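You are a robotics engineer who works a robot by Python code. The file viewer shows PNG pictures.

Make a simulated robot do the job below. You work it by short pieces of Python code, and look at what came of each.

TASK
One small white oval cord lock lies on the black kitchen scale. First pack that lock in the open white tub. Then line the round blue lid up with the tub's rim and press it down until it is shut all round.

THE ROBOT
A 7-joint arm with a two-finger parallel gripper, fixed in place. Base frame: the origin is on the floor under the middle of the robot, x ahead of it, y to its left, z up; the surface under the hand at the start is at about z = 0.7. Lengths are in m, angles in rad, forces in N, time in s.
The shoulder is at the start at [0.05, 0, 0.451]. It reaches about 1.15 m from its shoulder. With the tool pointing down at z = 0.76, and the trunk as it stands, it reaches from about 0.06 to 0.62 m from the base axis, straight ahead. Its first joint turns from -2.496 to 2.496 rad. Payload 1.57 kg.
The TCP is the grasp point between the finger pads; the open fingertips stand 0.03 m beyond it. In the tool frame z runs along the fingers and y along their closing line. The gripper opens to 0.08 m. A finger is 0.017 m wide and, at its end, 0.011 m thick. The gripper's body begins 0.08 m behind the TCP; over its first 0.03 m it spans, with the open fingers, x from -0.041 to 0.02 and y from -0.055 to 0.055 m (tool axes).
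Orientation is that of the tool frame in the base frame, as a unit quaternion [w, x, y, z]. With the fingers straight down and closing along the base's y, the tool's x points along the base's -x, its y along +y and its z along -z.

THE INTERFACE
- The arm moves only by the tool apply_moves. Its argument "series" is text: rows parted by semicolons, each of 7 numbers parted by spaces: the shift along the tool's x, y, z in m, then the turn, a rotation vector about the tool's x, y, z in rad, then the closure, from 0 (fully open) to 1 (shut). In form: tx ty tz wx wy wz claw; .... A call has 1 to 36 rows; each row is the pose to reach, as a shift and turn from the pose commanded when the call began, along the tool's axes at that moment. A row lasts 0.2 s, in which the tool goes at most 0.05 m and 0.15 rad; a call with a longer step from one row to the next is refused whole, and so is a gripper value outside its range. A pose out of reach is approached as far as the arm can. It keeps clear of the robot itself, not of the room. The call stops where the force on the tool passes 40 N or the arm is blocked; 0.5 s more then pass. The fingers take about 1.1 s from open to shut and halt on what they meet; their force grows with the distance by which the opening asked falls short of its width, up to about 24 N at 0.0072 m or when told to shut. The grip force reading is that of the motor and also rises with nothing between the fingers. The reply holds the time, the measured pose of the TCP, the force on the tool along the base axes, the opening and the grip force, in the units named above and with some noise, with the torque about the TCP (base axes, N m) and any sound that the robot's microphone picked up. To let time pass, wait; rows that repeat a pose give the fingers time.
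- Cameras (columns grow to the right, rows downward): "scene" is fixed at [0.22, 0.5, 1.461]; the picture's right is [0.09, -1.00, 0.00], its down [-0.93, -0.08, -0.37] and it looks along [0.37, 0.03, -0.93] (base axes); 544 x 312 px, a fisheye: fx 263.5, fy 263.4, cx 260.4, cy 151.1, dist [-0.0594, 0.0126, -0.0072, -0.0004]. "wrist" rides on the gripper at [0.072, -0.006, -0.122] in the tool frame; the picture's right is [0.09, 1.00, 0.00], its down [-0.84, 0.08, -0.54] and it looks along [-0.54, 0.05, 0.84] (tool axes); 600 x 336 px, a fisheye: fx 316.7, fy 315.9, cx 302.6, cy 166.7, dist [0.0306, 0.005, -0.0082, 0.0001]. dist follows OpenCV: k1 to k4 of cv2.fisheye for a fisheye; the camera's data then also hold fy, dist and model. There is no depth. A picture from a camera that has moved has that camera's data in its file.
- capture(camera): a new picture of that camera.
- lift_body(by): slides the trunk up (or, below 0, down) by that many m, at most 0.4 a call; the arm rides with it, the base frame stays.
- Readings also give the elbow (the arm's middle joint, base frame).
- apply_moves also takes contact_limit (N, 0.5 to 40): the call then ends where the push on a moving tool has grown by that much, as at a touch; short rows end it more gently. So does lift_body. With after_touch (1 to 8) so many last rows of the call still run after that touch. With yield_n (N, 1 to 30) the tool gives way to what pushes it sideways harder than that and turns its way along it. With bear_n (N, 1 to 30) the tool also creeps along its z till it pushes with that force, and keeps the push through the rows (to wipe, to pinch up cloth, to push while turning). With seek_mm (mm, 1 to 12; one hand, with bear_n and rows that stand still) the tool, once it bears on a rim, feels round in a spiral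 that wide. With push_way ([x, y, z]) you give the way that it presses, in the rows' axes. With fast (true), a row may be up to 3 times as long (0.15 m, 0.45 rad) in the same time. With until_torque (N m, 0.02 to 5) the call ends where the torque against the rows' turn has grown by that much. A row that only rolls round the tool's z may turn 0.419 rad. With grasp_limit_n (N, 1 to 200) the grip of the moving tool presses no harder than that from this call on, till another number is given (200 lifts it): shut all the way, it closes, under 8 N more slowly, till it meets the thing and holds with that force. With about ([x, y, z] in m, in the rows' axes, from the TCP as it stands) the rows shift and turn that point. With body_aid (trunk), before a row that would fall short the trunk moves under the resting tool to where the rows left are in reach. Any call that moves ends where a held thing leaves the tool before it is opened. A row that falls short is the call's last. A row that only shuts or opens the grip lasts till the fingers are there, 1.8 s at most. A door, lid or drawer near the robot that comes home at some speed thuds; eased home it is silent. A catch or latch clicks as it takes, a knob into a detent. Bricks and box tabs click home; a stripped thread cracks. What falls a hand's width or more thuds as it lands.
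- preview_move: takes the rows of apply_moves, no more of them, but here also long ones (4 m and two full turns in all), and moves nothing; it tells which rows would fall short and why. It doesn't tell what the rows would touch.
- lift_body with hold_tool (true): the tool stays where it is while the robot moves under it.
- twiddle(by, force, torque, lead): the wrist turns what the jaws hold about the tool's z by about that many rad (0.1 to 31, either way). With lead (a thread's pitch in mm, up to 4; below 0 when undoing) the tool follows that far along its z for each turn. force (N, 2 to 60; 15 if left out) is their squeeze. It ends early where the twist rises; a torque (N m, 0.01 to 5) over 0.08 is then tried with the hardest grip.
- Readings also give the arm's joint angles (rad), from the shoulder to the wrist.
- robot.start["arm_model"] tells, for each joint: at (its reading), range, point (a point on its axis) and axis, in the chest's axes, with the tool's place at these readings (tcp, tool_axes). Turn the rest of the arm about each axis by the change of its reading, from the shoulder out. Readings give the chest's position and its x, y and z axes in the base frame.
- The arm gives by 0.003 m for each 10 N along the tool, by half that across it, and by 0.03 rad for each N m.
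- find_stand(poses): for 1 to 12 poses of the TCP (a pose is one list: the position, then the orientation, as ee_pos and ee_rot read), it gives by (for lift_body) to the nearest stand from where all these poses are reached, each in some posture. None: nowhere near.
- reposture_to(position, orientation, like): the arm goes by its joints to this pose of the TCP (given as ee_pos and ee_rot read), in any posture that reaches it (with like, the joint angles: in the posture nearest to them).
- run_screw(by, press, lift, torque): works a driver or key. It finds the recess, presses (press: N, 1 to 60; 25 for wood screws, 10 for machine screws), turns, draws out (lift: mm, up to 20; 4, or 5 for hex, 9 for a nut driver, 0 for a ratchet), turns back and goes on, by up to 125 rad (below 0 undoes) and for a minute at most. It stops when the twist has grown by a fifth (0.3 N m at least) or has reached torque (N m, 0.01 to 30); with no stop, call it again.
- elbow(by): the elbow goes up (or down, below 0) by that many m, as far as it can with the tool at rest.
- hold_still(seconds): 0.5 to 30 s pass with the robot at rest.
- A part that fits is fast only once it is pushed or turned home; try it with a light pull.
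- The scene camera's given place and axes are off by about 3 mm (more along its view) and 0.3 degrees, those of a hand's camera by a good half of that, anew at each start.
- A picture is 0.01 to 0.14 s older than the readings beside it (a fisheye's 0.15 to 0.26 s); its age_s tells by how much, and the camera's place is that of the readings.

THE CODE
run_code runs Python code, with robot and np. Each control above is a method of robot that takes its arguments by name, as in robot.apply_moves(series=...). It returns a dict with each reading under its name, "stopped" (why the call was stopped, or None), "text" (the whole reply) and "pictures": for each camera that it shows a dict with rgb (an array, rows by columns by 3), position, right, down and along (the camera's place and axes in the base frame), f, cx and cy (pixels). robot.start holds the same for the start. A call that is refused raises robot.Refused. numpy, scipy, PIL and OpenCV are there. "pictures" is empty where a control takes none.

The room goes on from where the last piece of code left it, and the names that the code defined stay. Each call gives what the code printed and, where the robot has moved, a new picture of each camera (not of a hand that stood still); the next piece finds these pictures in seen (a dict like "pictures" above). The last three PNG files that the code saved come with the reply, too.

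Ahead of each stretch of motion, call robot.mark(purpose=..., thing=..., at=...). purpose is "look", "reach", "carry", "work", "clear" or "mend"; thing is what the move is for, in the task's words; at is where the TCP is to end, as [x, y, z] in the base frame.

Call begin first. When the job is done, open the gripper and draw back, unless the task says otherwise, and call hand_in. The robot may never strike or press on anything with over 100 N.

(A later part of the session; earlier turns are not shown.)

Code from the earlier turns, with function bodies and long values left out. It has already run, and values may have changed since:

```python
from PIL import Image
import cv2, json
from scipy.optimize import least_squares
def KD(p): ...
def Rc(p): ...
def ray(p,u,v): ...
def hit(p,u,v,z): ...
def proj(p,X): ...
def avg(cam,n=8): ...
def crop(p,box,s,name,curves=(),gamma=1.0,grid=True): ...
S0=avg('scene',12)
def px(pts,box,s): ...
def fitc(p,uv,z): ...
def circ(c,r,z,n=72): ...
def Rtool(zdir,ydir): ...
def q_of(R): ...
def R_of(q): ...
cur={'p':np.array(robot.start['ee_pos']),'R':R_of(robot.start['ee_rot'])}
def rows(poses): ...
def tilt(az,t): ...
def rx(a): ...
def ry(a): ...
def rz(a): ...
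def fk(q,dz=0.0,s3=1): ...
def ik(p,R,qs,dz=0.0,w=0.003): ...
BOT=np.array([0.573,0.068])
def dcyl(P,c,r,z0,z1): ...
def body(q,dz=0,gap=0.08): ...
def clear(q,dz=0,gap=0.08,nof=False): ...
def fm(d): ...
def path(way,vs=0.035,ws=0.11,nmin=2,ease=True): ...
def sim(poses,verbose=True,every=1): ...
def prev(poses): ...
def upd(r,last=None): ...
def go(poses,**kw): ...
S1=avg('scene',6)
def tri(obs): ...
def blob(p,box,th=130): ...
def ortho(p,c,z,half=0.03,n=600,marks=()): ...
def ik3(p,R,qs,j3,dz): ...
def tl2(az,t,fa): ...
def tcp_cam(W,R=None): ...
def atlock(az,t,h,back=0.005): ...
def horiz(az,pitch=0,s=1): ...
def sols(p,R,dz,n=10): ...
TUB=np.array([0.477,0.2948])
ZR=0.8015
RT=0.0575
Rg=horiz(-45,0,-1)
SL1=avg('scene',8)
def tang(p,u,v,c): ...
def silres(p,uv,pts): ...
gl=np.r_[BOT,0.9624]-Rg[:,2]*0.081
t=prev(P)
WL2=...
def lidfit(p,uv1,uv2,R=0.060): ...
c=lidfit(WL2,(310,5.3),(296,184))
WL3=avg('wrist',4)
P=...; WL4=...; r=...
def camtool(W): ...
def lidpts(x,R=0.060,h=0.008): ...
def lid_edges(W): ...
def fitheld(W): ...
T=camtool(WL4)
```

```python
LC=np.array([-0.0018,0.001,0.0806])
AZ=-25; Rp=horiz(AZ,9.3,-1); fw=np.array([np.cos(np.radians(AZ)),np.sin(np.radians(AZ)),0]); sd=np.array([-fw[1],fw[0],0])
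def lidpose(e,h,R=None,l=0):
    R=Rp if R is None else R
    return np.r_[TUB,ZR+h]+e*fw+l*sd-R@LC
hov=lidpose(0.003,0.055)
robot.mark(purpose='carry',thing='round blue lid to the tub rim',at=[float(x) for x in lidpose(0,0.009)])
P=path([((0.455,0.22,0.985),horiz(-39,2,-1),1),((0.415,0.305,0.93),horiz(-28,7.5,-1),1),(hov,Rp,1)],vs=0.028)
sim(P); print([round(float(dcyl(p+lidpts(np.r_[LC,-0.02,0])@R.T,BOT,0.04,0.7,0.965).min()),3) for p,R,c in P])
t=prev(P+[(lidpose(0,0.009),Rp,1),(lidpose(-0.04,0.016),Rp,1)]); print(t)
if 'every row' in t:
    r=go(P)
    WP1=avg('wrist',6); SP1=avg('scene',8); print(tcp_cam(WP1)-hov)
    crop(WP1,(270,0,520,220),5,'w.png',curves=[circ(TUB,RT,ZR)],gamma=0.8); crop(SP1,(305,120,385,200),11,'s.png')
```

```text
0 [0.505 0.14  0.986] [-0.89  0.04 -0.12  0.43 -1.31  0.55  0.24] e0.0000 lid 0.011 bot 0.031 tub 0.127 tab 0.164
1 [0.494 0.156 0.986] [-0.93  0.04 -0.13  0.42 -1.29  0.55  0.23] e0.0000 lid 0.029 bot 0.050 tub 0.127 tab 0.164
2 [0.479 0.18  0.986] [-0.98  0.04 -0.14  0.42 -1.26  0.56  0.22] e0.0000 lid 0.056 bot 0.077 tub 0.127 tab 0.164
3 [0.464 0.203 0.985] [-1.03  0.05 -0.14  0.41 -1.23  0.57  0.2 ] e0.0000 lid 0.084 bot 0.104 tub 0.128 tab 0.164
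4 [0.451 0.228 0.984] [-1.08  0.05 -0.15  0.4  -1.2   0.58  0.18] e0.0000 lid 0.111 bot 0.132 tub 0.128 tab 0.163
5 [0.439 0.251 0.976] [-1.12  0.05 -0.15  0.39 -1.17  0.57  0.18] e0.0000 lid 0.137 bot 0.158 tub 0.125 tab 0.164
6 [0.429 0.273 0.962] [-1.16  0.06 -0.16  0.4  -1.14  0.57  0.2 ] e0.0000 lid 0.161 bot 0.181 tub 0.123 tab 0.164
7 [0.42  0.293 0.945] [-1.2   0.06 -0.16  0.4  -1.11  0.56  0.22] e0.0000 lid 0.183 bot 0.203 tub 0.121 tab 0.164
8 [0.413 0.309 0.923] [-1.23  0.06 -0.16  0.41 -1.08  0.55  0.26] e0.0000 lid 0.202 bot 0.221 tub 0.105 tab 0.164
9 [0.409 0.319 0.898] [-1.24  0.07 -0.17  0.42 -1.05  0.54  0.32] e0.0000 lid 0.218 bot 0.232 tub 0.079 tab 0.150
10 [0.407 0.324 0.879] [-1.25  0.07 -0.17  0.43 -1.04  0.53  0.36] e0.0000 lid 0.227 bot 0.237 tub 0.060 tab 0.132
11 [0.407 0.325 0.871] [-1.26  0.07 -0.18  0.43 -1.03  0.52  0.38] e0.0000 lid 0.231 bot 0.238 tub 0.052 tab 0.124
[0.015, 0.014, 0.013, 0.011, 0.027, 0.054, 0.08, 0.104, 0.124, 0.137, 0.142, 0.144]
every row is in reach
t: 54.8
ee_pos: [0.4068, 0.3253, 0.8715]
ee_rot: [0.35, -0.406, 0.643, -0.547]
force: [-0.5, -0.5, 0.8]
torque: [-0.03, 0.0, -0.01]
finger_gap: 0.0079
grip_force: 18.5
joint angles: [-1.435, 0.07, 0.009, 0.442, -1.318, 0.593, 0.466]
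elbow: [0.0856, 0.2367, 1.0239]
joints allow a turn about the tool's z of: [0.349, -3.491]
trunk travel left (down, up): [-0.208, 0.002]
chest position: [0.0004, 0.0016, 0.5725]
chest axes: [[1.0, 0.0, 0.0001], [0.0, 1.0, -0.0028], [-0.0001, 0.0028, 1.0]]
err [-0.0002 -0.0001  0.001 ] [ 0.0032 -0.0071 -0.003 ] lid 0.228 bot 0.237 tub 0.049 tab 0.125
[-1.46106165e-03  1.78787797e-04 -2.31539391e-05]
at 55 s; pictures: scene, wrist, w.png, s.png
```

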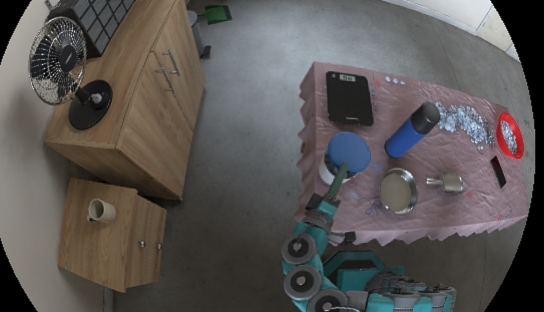

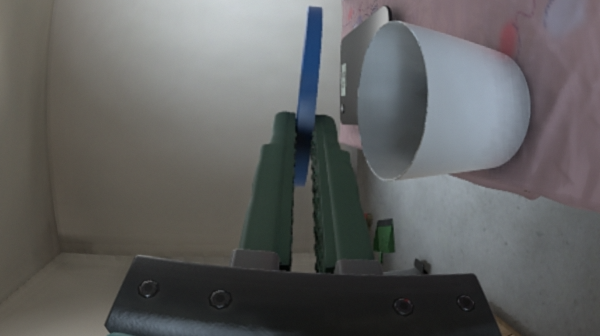

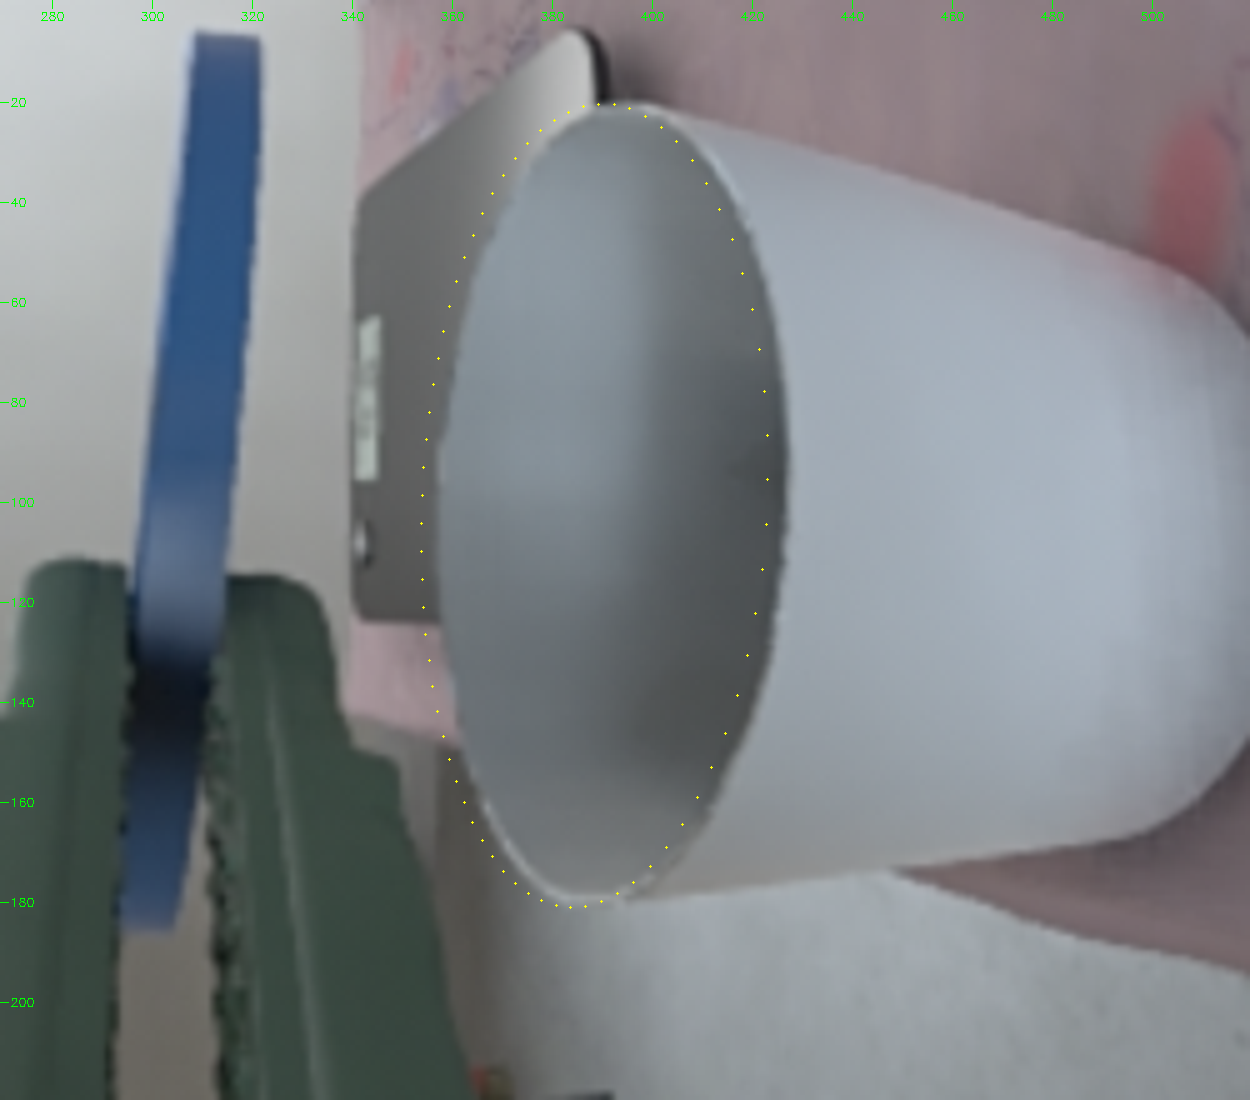

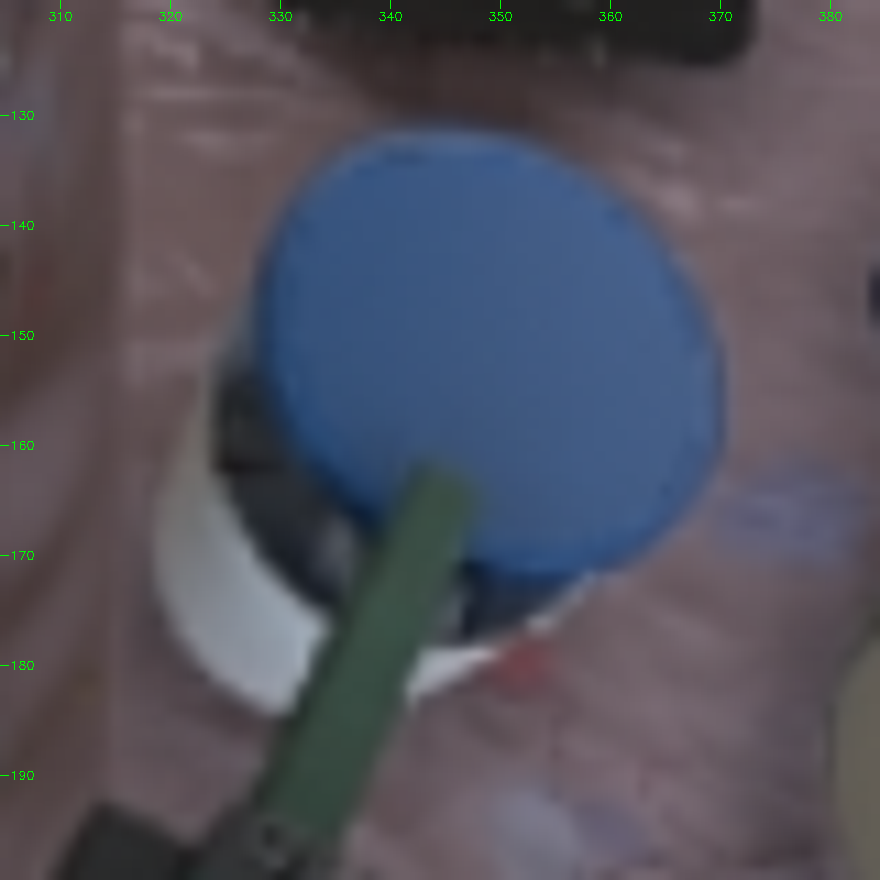

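```python
rp=px([(620,100),(660,106),(700,137),(745,212),(775,320),(792,450),(787,570),(768,690),(735,790),(690,860),(640,897),(590,905),(540,886),(490,815),(460,730),(441,620),(438,500),(450,380),(480,250),(525,165),(570,117)],(270,0),5)
def fitrim(p,uv,r=RT):
    f=least_squares(lambda y:silres(p,uv,circ(y[:2]-1,r,y[2]-1,240)),1+np.r_[TUB,ZR],diff_step=1e-4); return f.x-1,np.std(f.fun)
Tc,sdv=fitrim(WP1,rp); print('rim',Tc.round(4),sdv)
x,sdv=fitheld(WP1); print('lid in tool',x,sdv)
T=camtool(WP1); M=Rc(WP1)@Rc(T).T
Lw=WP1['position']+M@(x[:3]-T['position']); nrm=M@(rx(x[3])@rz(x[4]))@[0,-1,0]
print('lid',Lw.round(4),'tilt fw/side',np.degrees(np.arcsin([nrm@fw,nrm@sd])).round(2))
d=Lw-Tc; print('wrist: fw,side,up',d@fw,d@sd,d[2])
a=SP1['rgb']; bl=(a[...,2]-a[...,0])
up=cv2.resize(bl[125:180,320:378].astype(np.float32),None,fx=8,fy=8,interpolation=cv2.INTER_CUBIC)
cs,_=cv2.findContours((up>33).astype(np.uint8),cv2.RETR_EXTERNAL,cv2.CHAIN_APPROX_NONE); c=max(cs,key=len)[:,0]
uvl=px(c[::8],(320,125),8); uvl=uvl[~((uvl[:,0]<350)&(uvl[:,0]>335)&(uvl[:,1]>158))]
base_pts=(lidpts(x)-x[:3])@M.T
f=least_squares(lambda y:silres(SP1,uvl,base_pts*y[2]+[y[0]-1,y[1]-1,ZR+d[2]]),[1+TUB[0],1+TUB[1],1],diff_step=1e-4,loss='soft_l1',f_scale=0.3)
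d2=np.r_[f.x[:2]-1-np.array([0.4777,0.2933]),0]; print('scene',f.x,np.std(f.fun),d2@fw,d2@sd)
```

```text
rim [0.4746 0.2947 0.7993] 0.6515701706223035
lid in tool [-0.0021  0.0015  0.0805 -0.0206  0.0054  0.0086] 0.25
lid [0.4783 0.2941 0.8565] tilt fw/side [10.41 -0.53]
wrist: fw,side,up 0.0036432538139549333 0.0010667875879831342 0.05718974381943098
scene [1.47730895 1.29190235 0.99498544] 0.1975675335660636 0.00023626061834611708 -0.0014319639354438143
at 55 s; pictures: none, as the robot has not moved
```

```python
p0=cur['p'].copy()
P=[(p0+0.0007*fw*min(1,s/0.02)-[0,0,s],Rp,1) for s in (0.004,0.009,0.014,0.019,0.024,0.029,0.034,0.038,0.041,0.043,0.0445,0.046)]
r=go(P,contact_limit=2.0)
WP2=avg('wrist',6); SP2=avg('scene',8); print(tcp_cam(WP2)-cur['p'])
crop(WP2,(270,0,400,200),6,'w.png',gamma=0.8); crop(SP2,(305,120,385,200),11,'s.png')
```

```text
t: 57.5
ee_pos: [0.4072, 0.3257, 0.8245]
ee_rot: [0.351, -0.407, 0.641, -0.548]
force: [1.3, -0.1, 1.5]
torque: [-0.07, -0.17, 0.04]
finger_gap: 0.008
grip_force: 19.1
joint angles: [-1.419, 0.082, -0.003, 0.468, -1.283, 0.576, 0.597]
elbow: [0.0867, 0.2555, 1.0005]
joints allow a turn about the tool's z of: [0.0, -3.491]
trunk travel left (down, up): [-0.208, 0.002]
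chest position: [0.0003, 0.0016, 0.5725]
chest axes: [[1.0, 0.0, 0.0002], [0.0, 1.0, -0.0028], [-0.0002, 0.0028, 1.0]]
err [-0.0005  0.0005 -0.    ] [-0.0001 -0.0095  0.0003] lid 0.243 bot 0.235 tub 0.004 tab 0.079
[-1.95477103e-04  2.74620581e-04  7.68460609e-05]
at 58 s; pictures: scene, wrist, w.png, s.png
```

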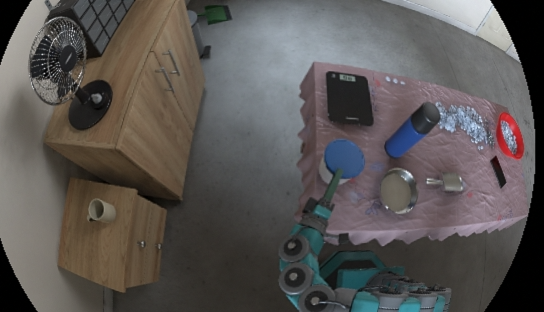

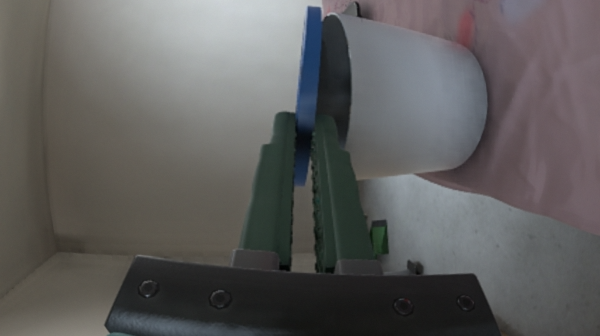

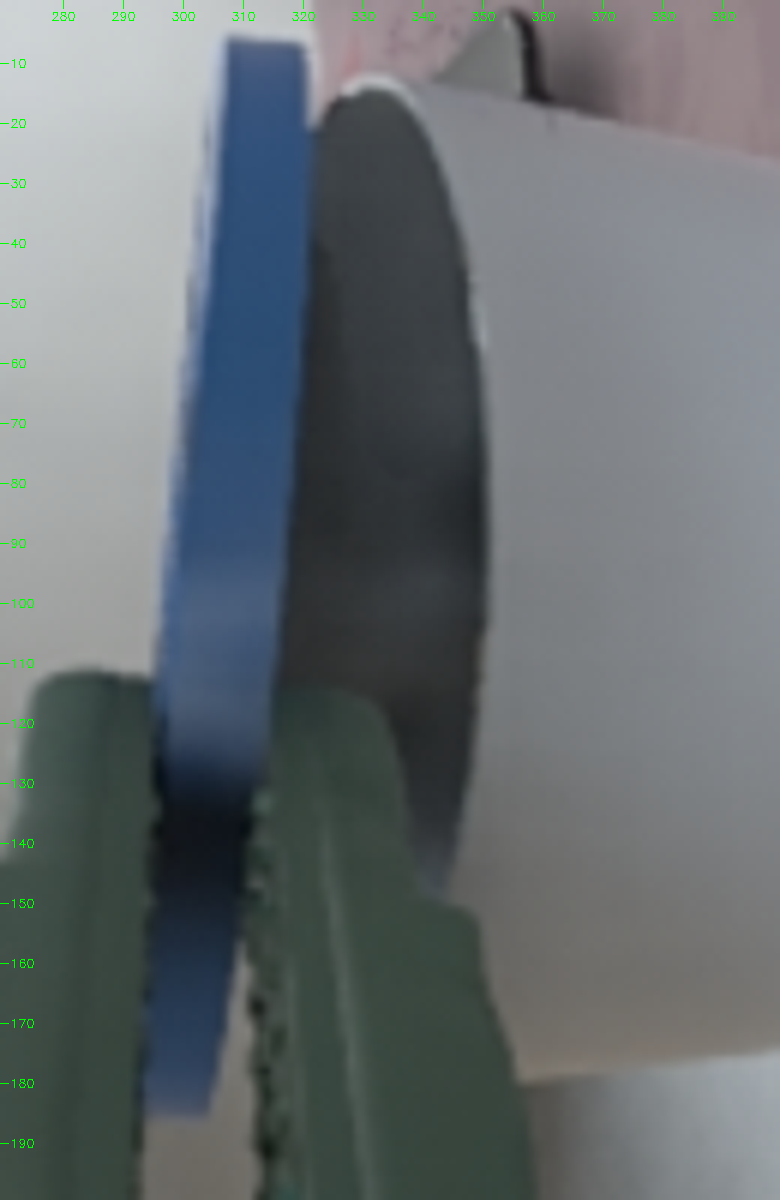

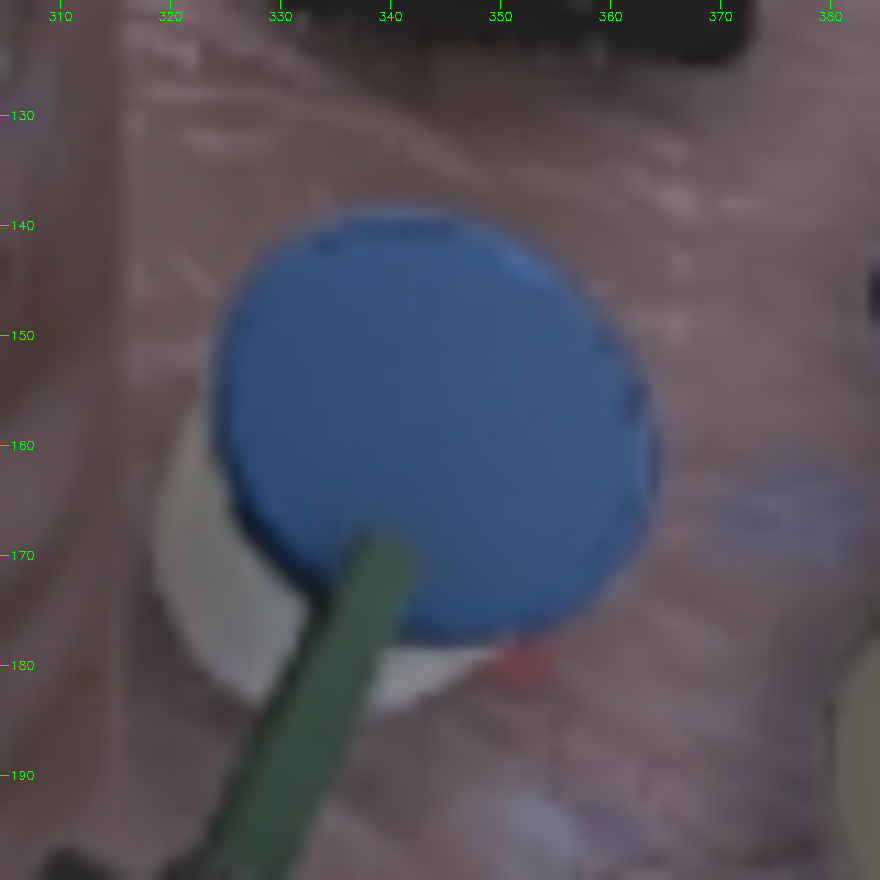

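```python
rp2=px([(340,92),(358,77),(378,74),(402,84),(430,125),(458,200),(476,300),(487,400),(492,500),(490,600),(484,680),(472,780),(455,870)],(270,0),6)
tube=px([(530,1083),(650,1063),(770,1046),(450,89),(600,123),(770,162)],(270,0),6)
def tubpts(y): return np.r_[circ(y[:2],RT,y[2],240),circ(y[:2],0.0497,y[2]-0.1,240)]
def rel(W,rp,tube,x=None):
    f=least_squares(lambda y:np.r_[silres(W,rp,circ(y[:2]-1,RT,y[2]-1,240)),silres(W,tube,tubpts(y-1))],1+np.r_[TUB,ZR],diff_step=1e-4); Tc=f.x-1; print('rim',Tc.round(4),f.fun.round(1))
    if x is None: x,s=fitheld(W); print('lid in tool',x,s)
    T=camtool(W); M=Rc(W)@Rc(T).T
    Lw=W['position']+M@(x[:3]-T['position']); nrm=M@(rx(x[3])@rz(x[4]))@[0,-1,0]
    d=Lw-Tc; print('tilt',np.degrees(np.arcsin([nrm@fw,nrm@sd])).round(2),'fw,side,up',np.round([d@fw,d@sd,d[2]],4))
    LP=(lidpts(x)-T['position'])@M.T+W['position']; print('lowest skirt point rel rim',LP[:,2].min()-Tc[2])
    return Tc,LP
Tc,LP=rel(WP2,rp2,tube)
tube1=px([(700,893),(860,871),(1060,845),(800,146),(1000,205),(1120,245)],(270,0),5)
rel(WP1,rp,tube1)
crop(WP2,(285,0,365,120),10,'w.png',curves=[LP[::2],circ(Tc,RT,Tc[2],120)],gamma=0.8)
```

```text
rim [0.4777 0.2937 0.7994] [ 0.4  0.2  0.4  0.1  0.3  0.1  0.3  0.1 -0.2 -0.2 -0.1 -0.   0.1 -1.
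  0.2  0.8  0.  -0.4 -0.8]
lid in tool [-0.002   0.0009  0.0802 -0.0099  0.009   0.0086] 0.39
tilt [ 9.38 -0.7 ] fw,side,up [0.0024 0.0008 0.0133]
lowest skirt point rel rim -0.0005047800066393382
rim [0.4746 0.2944 0.7993] [ 0.3  0.   0.3  0.8  1.4  0.8  0.5 -0.5 -1.5 -1.5 -0.6  0.4  0.2  0.5
  0.3  0.1  0.   0.1 -0.6 -0.1 -0.1  0.2  0.5  0.6 -0.4 -0.9 -0.3]
lid in tool [-0.0021  0.0015  0.0805 -0.0206  0.0054  0.0086] 0.25
tilt [10.41 -0.53] fw,side,up [0.0035 0.0013 0.0572]
lowest skirt point rel rim 0.04240344286685005
at 58 s; pictures: w.png
```

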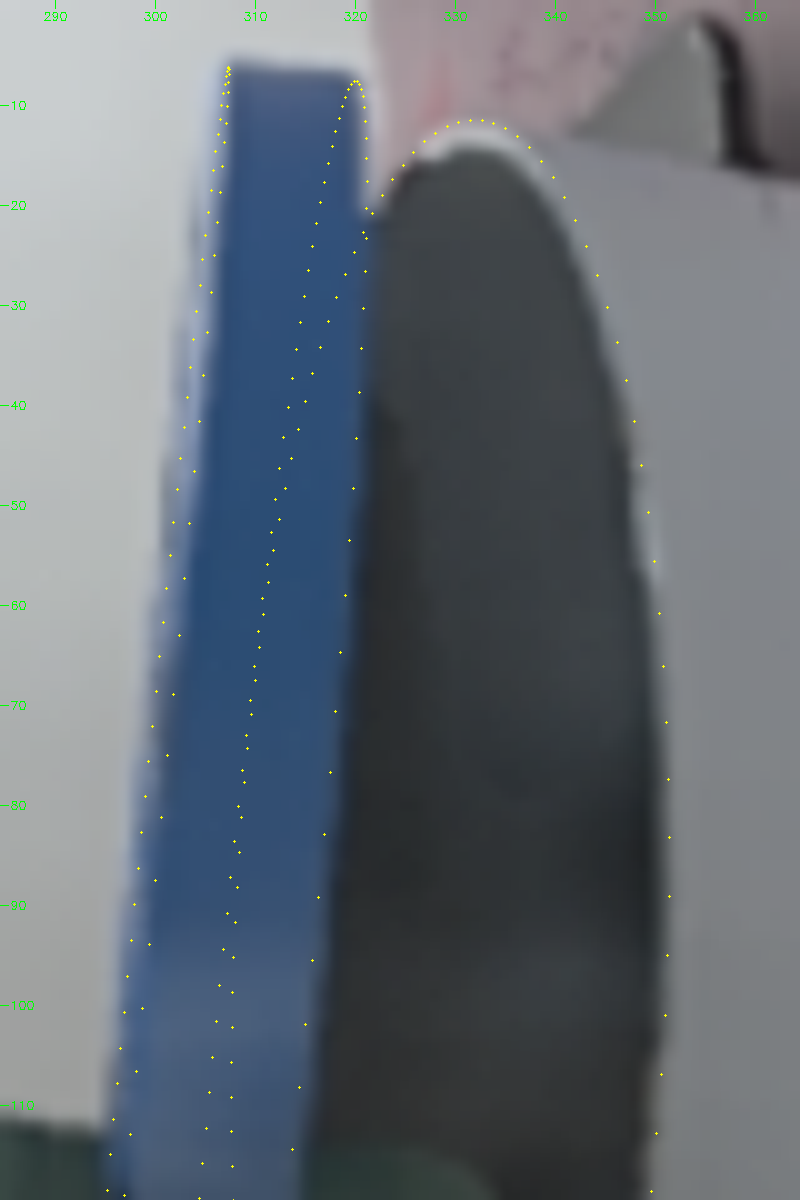

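```python
from scipy.ndimage import map_coordinates
def edgefit(p,pts,ch,keep=None,w=2.5,step=3):
    h=cv2.convexHull(proj(p,pts).astype(np.float32))[:,0].astype(float); h=np.r_[h,h[:1]]
    L=np.r_[0,np.cumsum(np.linalg.norm(np.diff(h,axis=0),axis=1))]; s=np.arange(0,L[-1],step)
    at=lambda s:np.stack([np.interp(s%L[-1],L,h[:,0]),np.interp(s%L[-1],L,h[:,1])],1)
    C=at(s); Tn=at(s+1)-at(s-1); N=np.stack([Tn[:,1],-Tn[:,0]],1); N/=np.linalg.norm(N,axis=1)[:,None]
    out=[]; t=np.linspace(-w,w,51)
    for c,n in zip(C,N):
        if keep is not None and not keep(*c): continue
        q=c+t[:,None]*n
        pr=np.stack([map_coordinates(p['rgb'][...,k],[q[:,1],q[:,0]],order=1) for k in range(3)],1)
        g=np.abs(np.gradient(pr@ch)); 
        if g.max()<0.6: continue
        gg=np.maximum(g-0.5*g.max(),0); out.append(c+n*(gg@t/gg.sum()))
    return np.array(out)
lum=np.array([.3,.5,.2])
for nm,S in (('S0',S0),('SL1',SL1),('SP1',SP1),('SP2',SP2)):
    E=edgefit(S,circ((0.4772,0.2927),0.0501,0.7,240),lum,keep=lambda u,v:(v>166 and u<326),step=0.7)
    print(nm,'base edge offset px',len(E),silres(S,E,circ((0.4772,0.2927),0.0501,0.7,240)).mean().round(3))
for nm,S in (('S0',S0),('S1',S1)):
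    E=edgefit(S,circ((0.4777,0.2933),0.0585,0.8,240),lum,keep=lambda u,v:(v<152+(u-323)*0.6),step=1)
    print(nm,'rim',len(E),fitc(S,E,0.8005))
    f=least_squares(lambda y:silres(S,E,circ(y[:2]-1,RT,0.8005,240)),1+TUB,diff_step=1e-4); print(f.x-1)
Lc2=LP.mean(0); B=LP-Lc2
E=edgefit(SP2,B+[0.479,0.292,0.8138],np.array([1,0,0]),keep=lambda u,v:(v<152+(u-323)*0.6),step=1)
f=least_squares(lambda y:silres(SP2,E,B*y[2]+[y[0]-1,y[1]-1,0.8138]),[*(1+TUB),1],diff_step=1e-4); print('lid',f.x-1,np.std(f.fun))
f=least_squares(lambda y:silres(SP2,E,B+[y[0]-1,y[1]-1,0.8138]),1+TUB,diff_step=1e-4); print('lid',f.x-1,np.std(f.fun))
Image.fromarray(np.hstack([ortho(WP1,(0.46,0.28),0.70,half=0.08,n=700),ortho(WP2,(0.46,0.28),0.70,half=0.08,n=700)])).save('o.png')
```

```text
S0 base edge offset px 29 0.414
SL1 base edge offset px 29 0.405
SP1 base edge offset px 29 0.404
SP2 base edge offset px 29 0.454
S0 rim 66 (array([0.4799, 0.2926, 0.0568]), 0.0012)
[0.47916629 0.29289816]
S1 rim 63 (array([0.4801, 0.2928, 0.0566]), 0.0012)
[0.47917362 0.29317387]
lid [ 0.47580797  0.29213998 -0.00308593] 0.43644421462203653
lid [0.47562116 0.29223659] 0.43787152563370213
at 58 s; pictures: o.png
```

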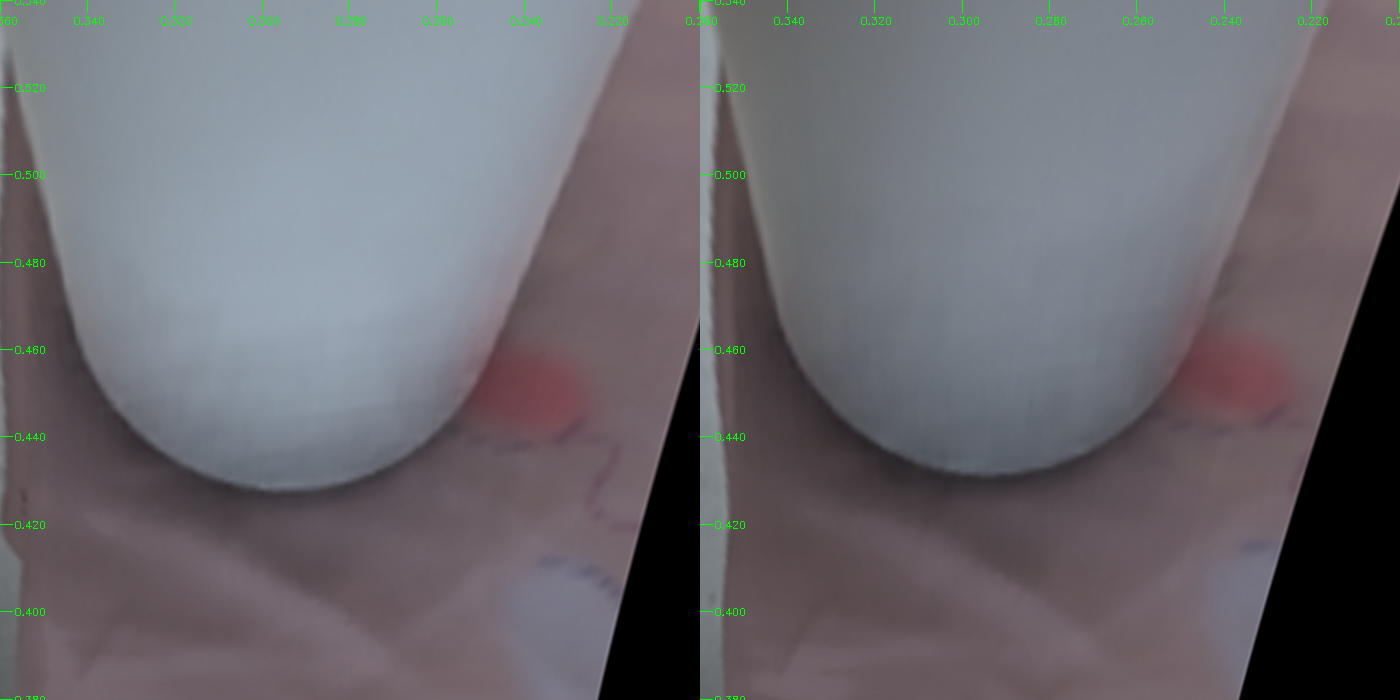

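```python
p1=cur['p'].copy(); Z=np.array([0,0,1.])
P=[(p1+a*fw+b*Z,Rp,1) for a,b in [(0,0.0025),(0.0005,0.0042),(0.0025,0.0042),(0.003,0.0028),(0.003,0.0012),(0.003,0),(0.003,0),(0.003,0)]]
r=go(P)
WP3=avg('wrist',6); SP3=avg('scene',8); print(tcp_cam(WP3)-cur['p'])
crop(WP3,(270,0,400,200),6,'w.png',gamma=0.8); crop(SP3,(305,120,385,200),11,'s.png')
print(fitheld(WP3))
```

```text
t: 59.2
ee_pos: [0.4097, 0.3244, 0.8252]
ee_rot: [0.349, -0.408, 0.643, -0.546]
force: [-0.6, -0.1, 0.4]
mean force: [0.01, -0.17, 0.27]
torque: [0.0, -0.03, 0.01]
finger_gap: 0.0079
grip_force: 18.7
joint angles: [-1.41, 0.082, -0.002, 0.466, -1.283, 0.572, 0.59]
elbow: [0.0905, 0.2513, 1.0031]
joints allow a turn about the tool's z of: [0.175, -3.491]
trunk travel left (down, up): [-0.208, 0.002]
chest position: [0.0004, 0.0016, 0.5725]
chest axes: [[1.0, 0.0, 0.0], [0.0, 1.0, -0.0028], [0.0, 0.0028, 1.0]]
err [-0.0007  0.0005  0.0007] [ 0.0023 -0.0028 -0.0008] lid 0.242 bot 0.233 tub 0.004 tab 0.080
[-1.01440046e-03  1.94247537e-03 -2.31539391e-05]
(array([-0.0019,  0.0014,  0.0802, -0.0188,  0.0087,  0.0087]), np.float64(0.3))
at 59 s; pictures: scene, wrist, w.png, s.png
```

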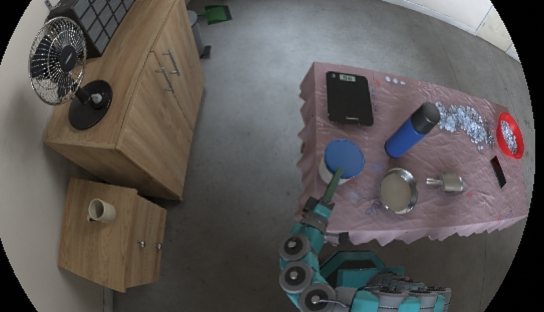

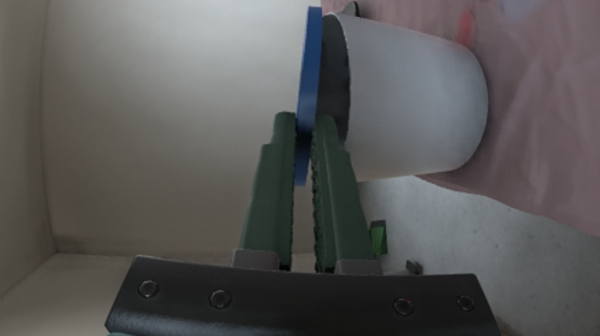

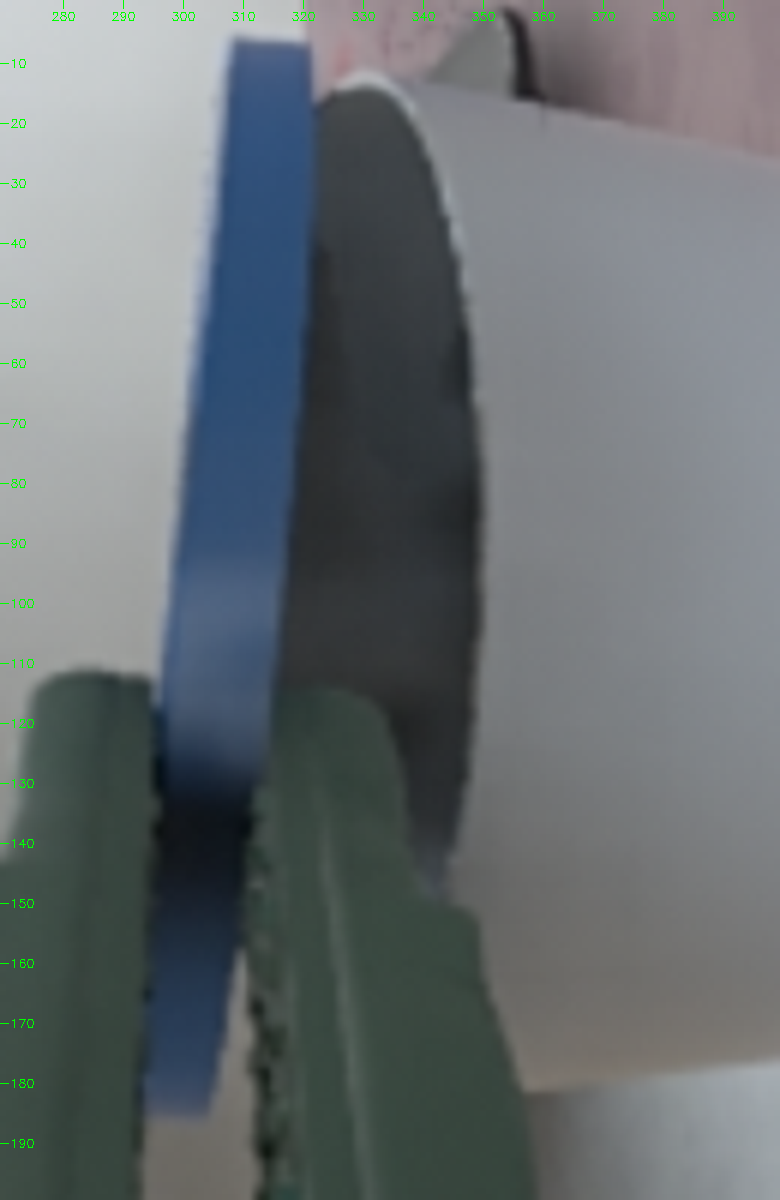

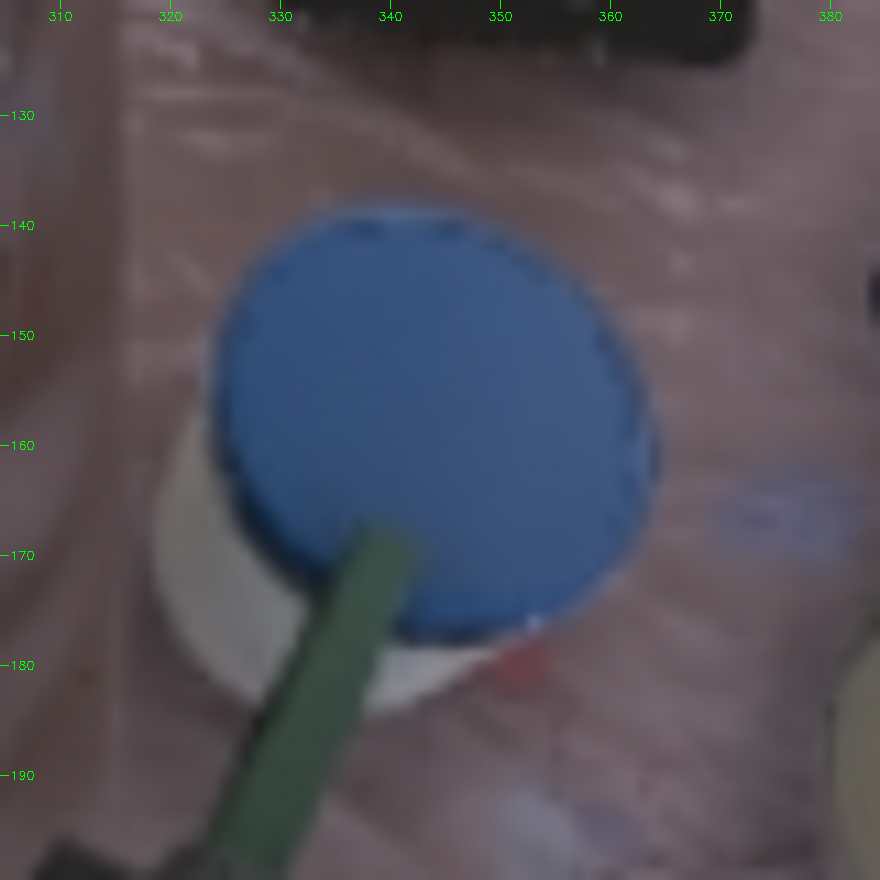

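```python
p2=cur['p'].copy()
P=[(p2+a*fw+b*Z,Rp,1) for a,b in [(-0.0004,-0.0011),(-0.0014,-0.0015),(-0.0024,-0.0015),(-0.0024,-0.0015),(-0.0024,-0.0015)]]
r=go(P)
WP4=avg('wrist',6); SP4=avg('scene',8); print(tcp_cam(WP4)-cur['p'])
crop(WP4,(270,0,400,200),6,'w.png',gamma=0.8); crop(SP4,(305,120,385,200),11,'s.png')
print(fitheld(WP4))
def e1(W,a,b,ch=lum):
    t=np.linspace(0,1,101); q=np.array(a)+t[:,None]*(np.array(b)-np.array(a)); d=(np.array(b)-a)/np.linalg.norm(np.array(b)-a); n=np.array([-d[1],d[0]])
    im=W['rgb']@ch; pr=np.mean([map_coordinates(im,[q[:,1]+k*n[1],q[:,0]+k*n[0]],order=1) for k in (-2,-1,0,1,2)],0)
    g=np.abs(np.gradient(pr)); gg=np.maximum(g-0.5*g.max(),0); return (gg@q/gg.sum()).round(2)
for nm,W in (('2',WP2),('3',WP3),('4',WP4)):
    print(nm,'rim near',e1(W,(343,85),(358,85)),'top',e1(W,(375,14),(375,28),np.array([-1,0,1])),'bot',e1(W,(365,172),(365,188)),'base',e1(W,(480,100),(495,100)),'scale',e1(W,(352,9),(358,9)))
```

```text
t: 60.3
ee_pos: [0.407, 0.3258, 0.824]
ee_rot: [0.349, -0.408, 0.643, -0.546]
force: [-0.3, 0.0, -0.3]
mean force: [0.1, 0.15, -0.3]
torque: [0.02, 0.0, -0.02]
finger_gap: 0.0079
grip_force: 18.2
joint angles: [-1.414, 0.082, -0.003, 0.466, -1.278, 0.574, 0.595]
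elbow: [0.0886, 0.2521, 0.9988]
joints allow a turn about the tool's z of: [0.0, -3.491]
trunk travel left (down, up): [-0.208, 0.002]
chest position: [0.0004, 0.0016, 0.5725]
chest axes: [[1.0, 0.0, 0.0001], [0.0, 1.0, -0.0028], [-0.0001, 0.0028, 1.0]]
err [-0.0012  0.0009  0.001 ] [ 0.0023 -0.0028 -0.0008] lid 0.243 bot 0.234 tub 0.004 tab 0.080
[-0.00113926  0.00032819  0.00037685]
(array([-0.0019,  0.0014,  0.0803, -0.0199,  0.0077,  0.0088]), np.float64(0.31))
2 rim near [351.07  85.  ] top [375.    21.71] bot [365.   178.59] base [486.54 100.  ] scale [356.5   9. ]
3 rim near [350.07  85.  ] top [375.    21.37] bot [365.   181.02] base [487.51 100.  ] scale [355.16   9.  ]
4 rim near [345.22  85.  ] top [375.    22.16] bot [365.   179.86] base [483.82 100.  ] scale [353.36   9.  ]
at 60 s; pictures: scene, wrist, w.png, s.png
```

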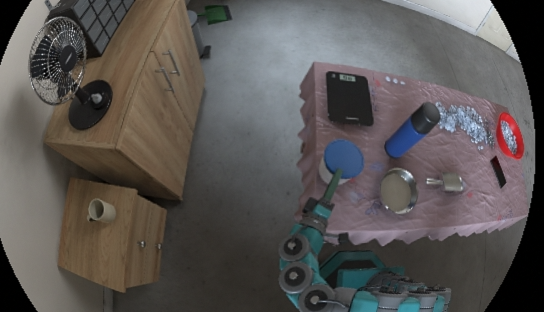

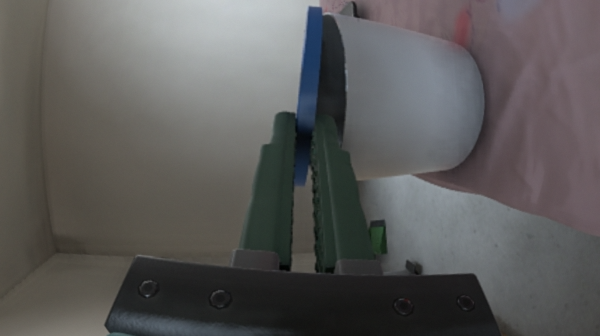

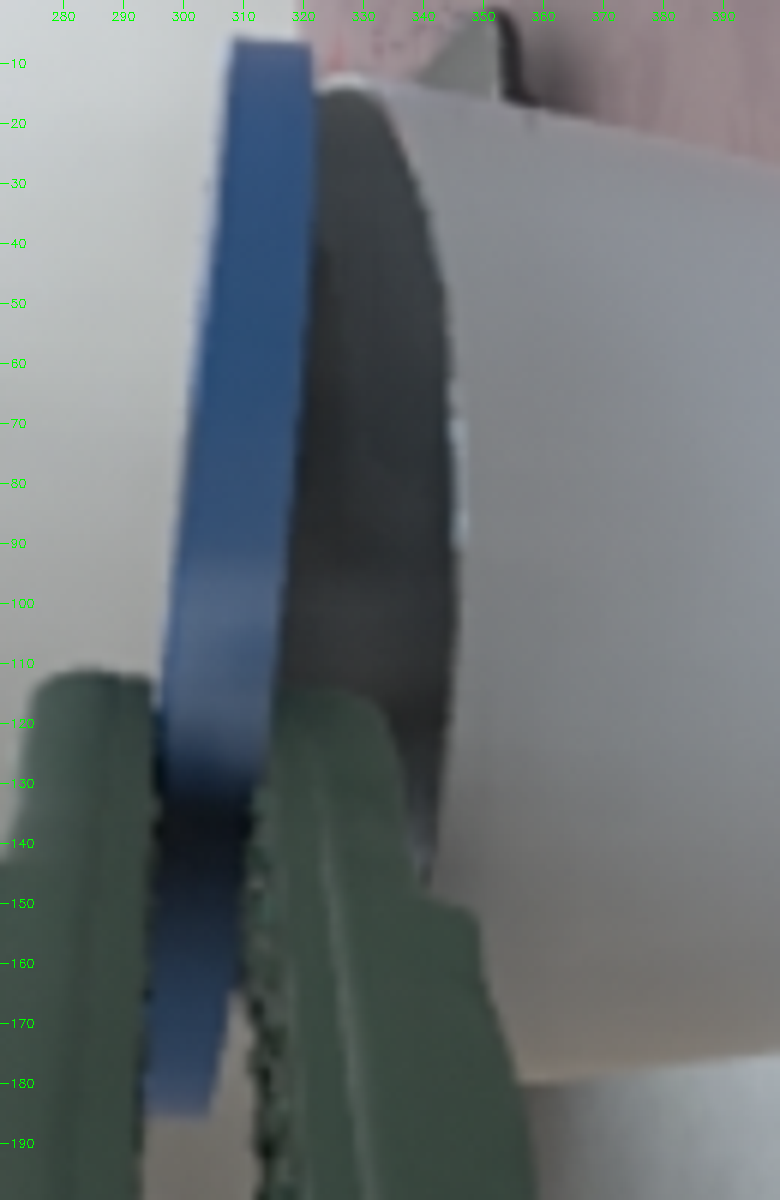

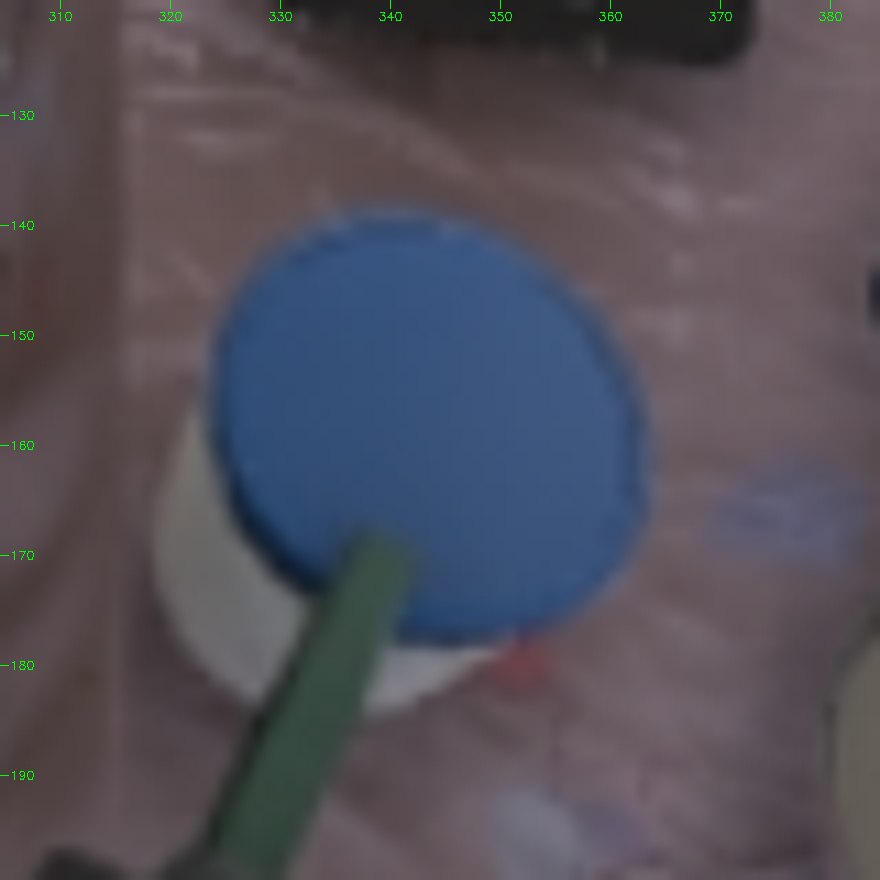

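```python
p3=cur['p']+0.0008*Z-0.0004*fw
robot.mark(purpose='clear',thing='round blue lid on the tub',at=[float(x) for x in p3-0.025*Rp[:,2]])
P=[(p3,Rp,0.84),(p3,Rp,0.84),(p3,Rp,0.84)]+[(p3-s*Rp[:,2],Rp,0.84) for s in (0.001,0.003,0.005,0.0075,0.010,0.013,0.018,0.025)]
r=go(P)
WP5=avg('wrist',6); SP5=avg('scene',8)
crop(WP5,(270,0,400,200),6,'w.png',gamma=0.8); crop(SP5,(305,120,385,200),11,'s.png')
```

```text
t: 63.4
ee_pos: [0.3862, 0.3371, 0.8293]
ee_rot: [0.349, -0.408, 0.643, -0.546]
force: [-0.7, 0.1, 0.4]
torque: [0.04, 0.02, -0.02]
finger_gap: 0.013
grip_force: 0.1
joint angles: [-1.506, 0.084, 0.037, 0.457, -1.309, 0.609, 0.593]
elbow: [0.0832, 0.2542, 1.0037]
joints allow a turn about the tool's z of: [0.349, -3.491]
trunk travel left (down, up): [-0.208, 0.002]
chest position: [0.0003, 0.0016, 0.5729]
chest axes: [[1.0, 0.0, 0.0001], [0.0, 1.0, -0.0029], [-0.0001, 0.0029, 1.0]]
err [0.0007 0.0016 0.0014] [ 0.0023 -0.0028 -0.0008] lid 0.259 bot 0.255 tub 0.015 tab 0.084
at 63 s; pictures: scene, wrist, w.png, s.png
```

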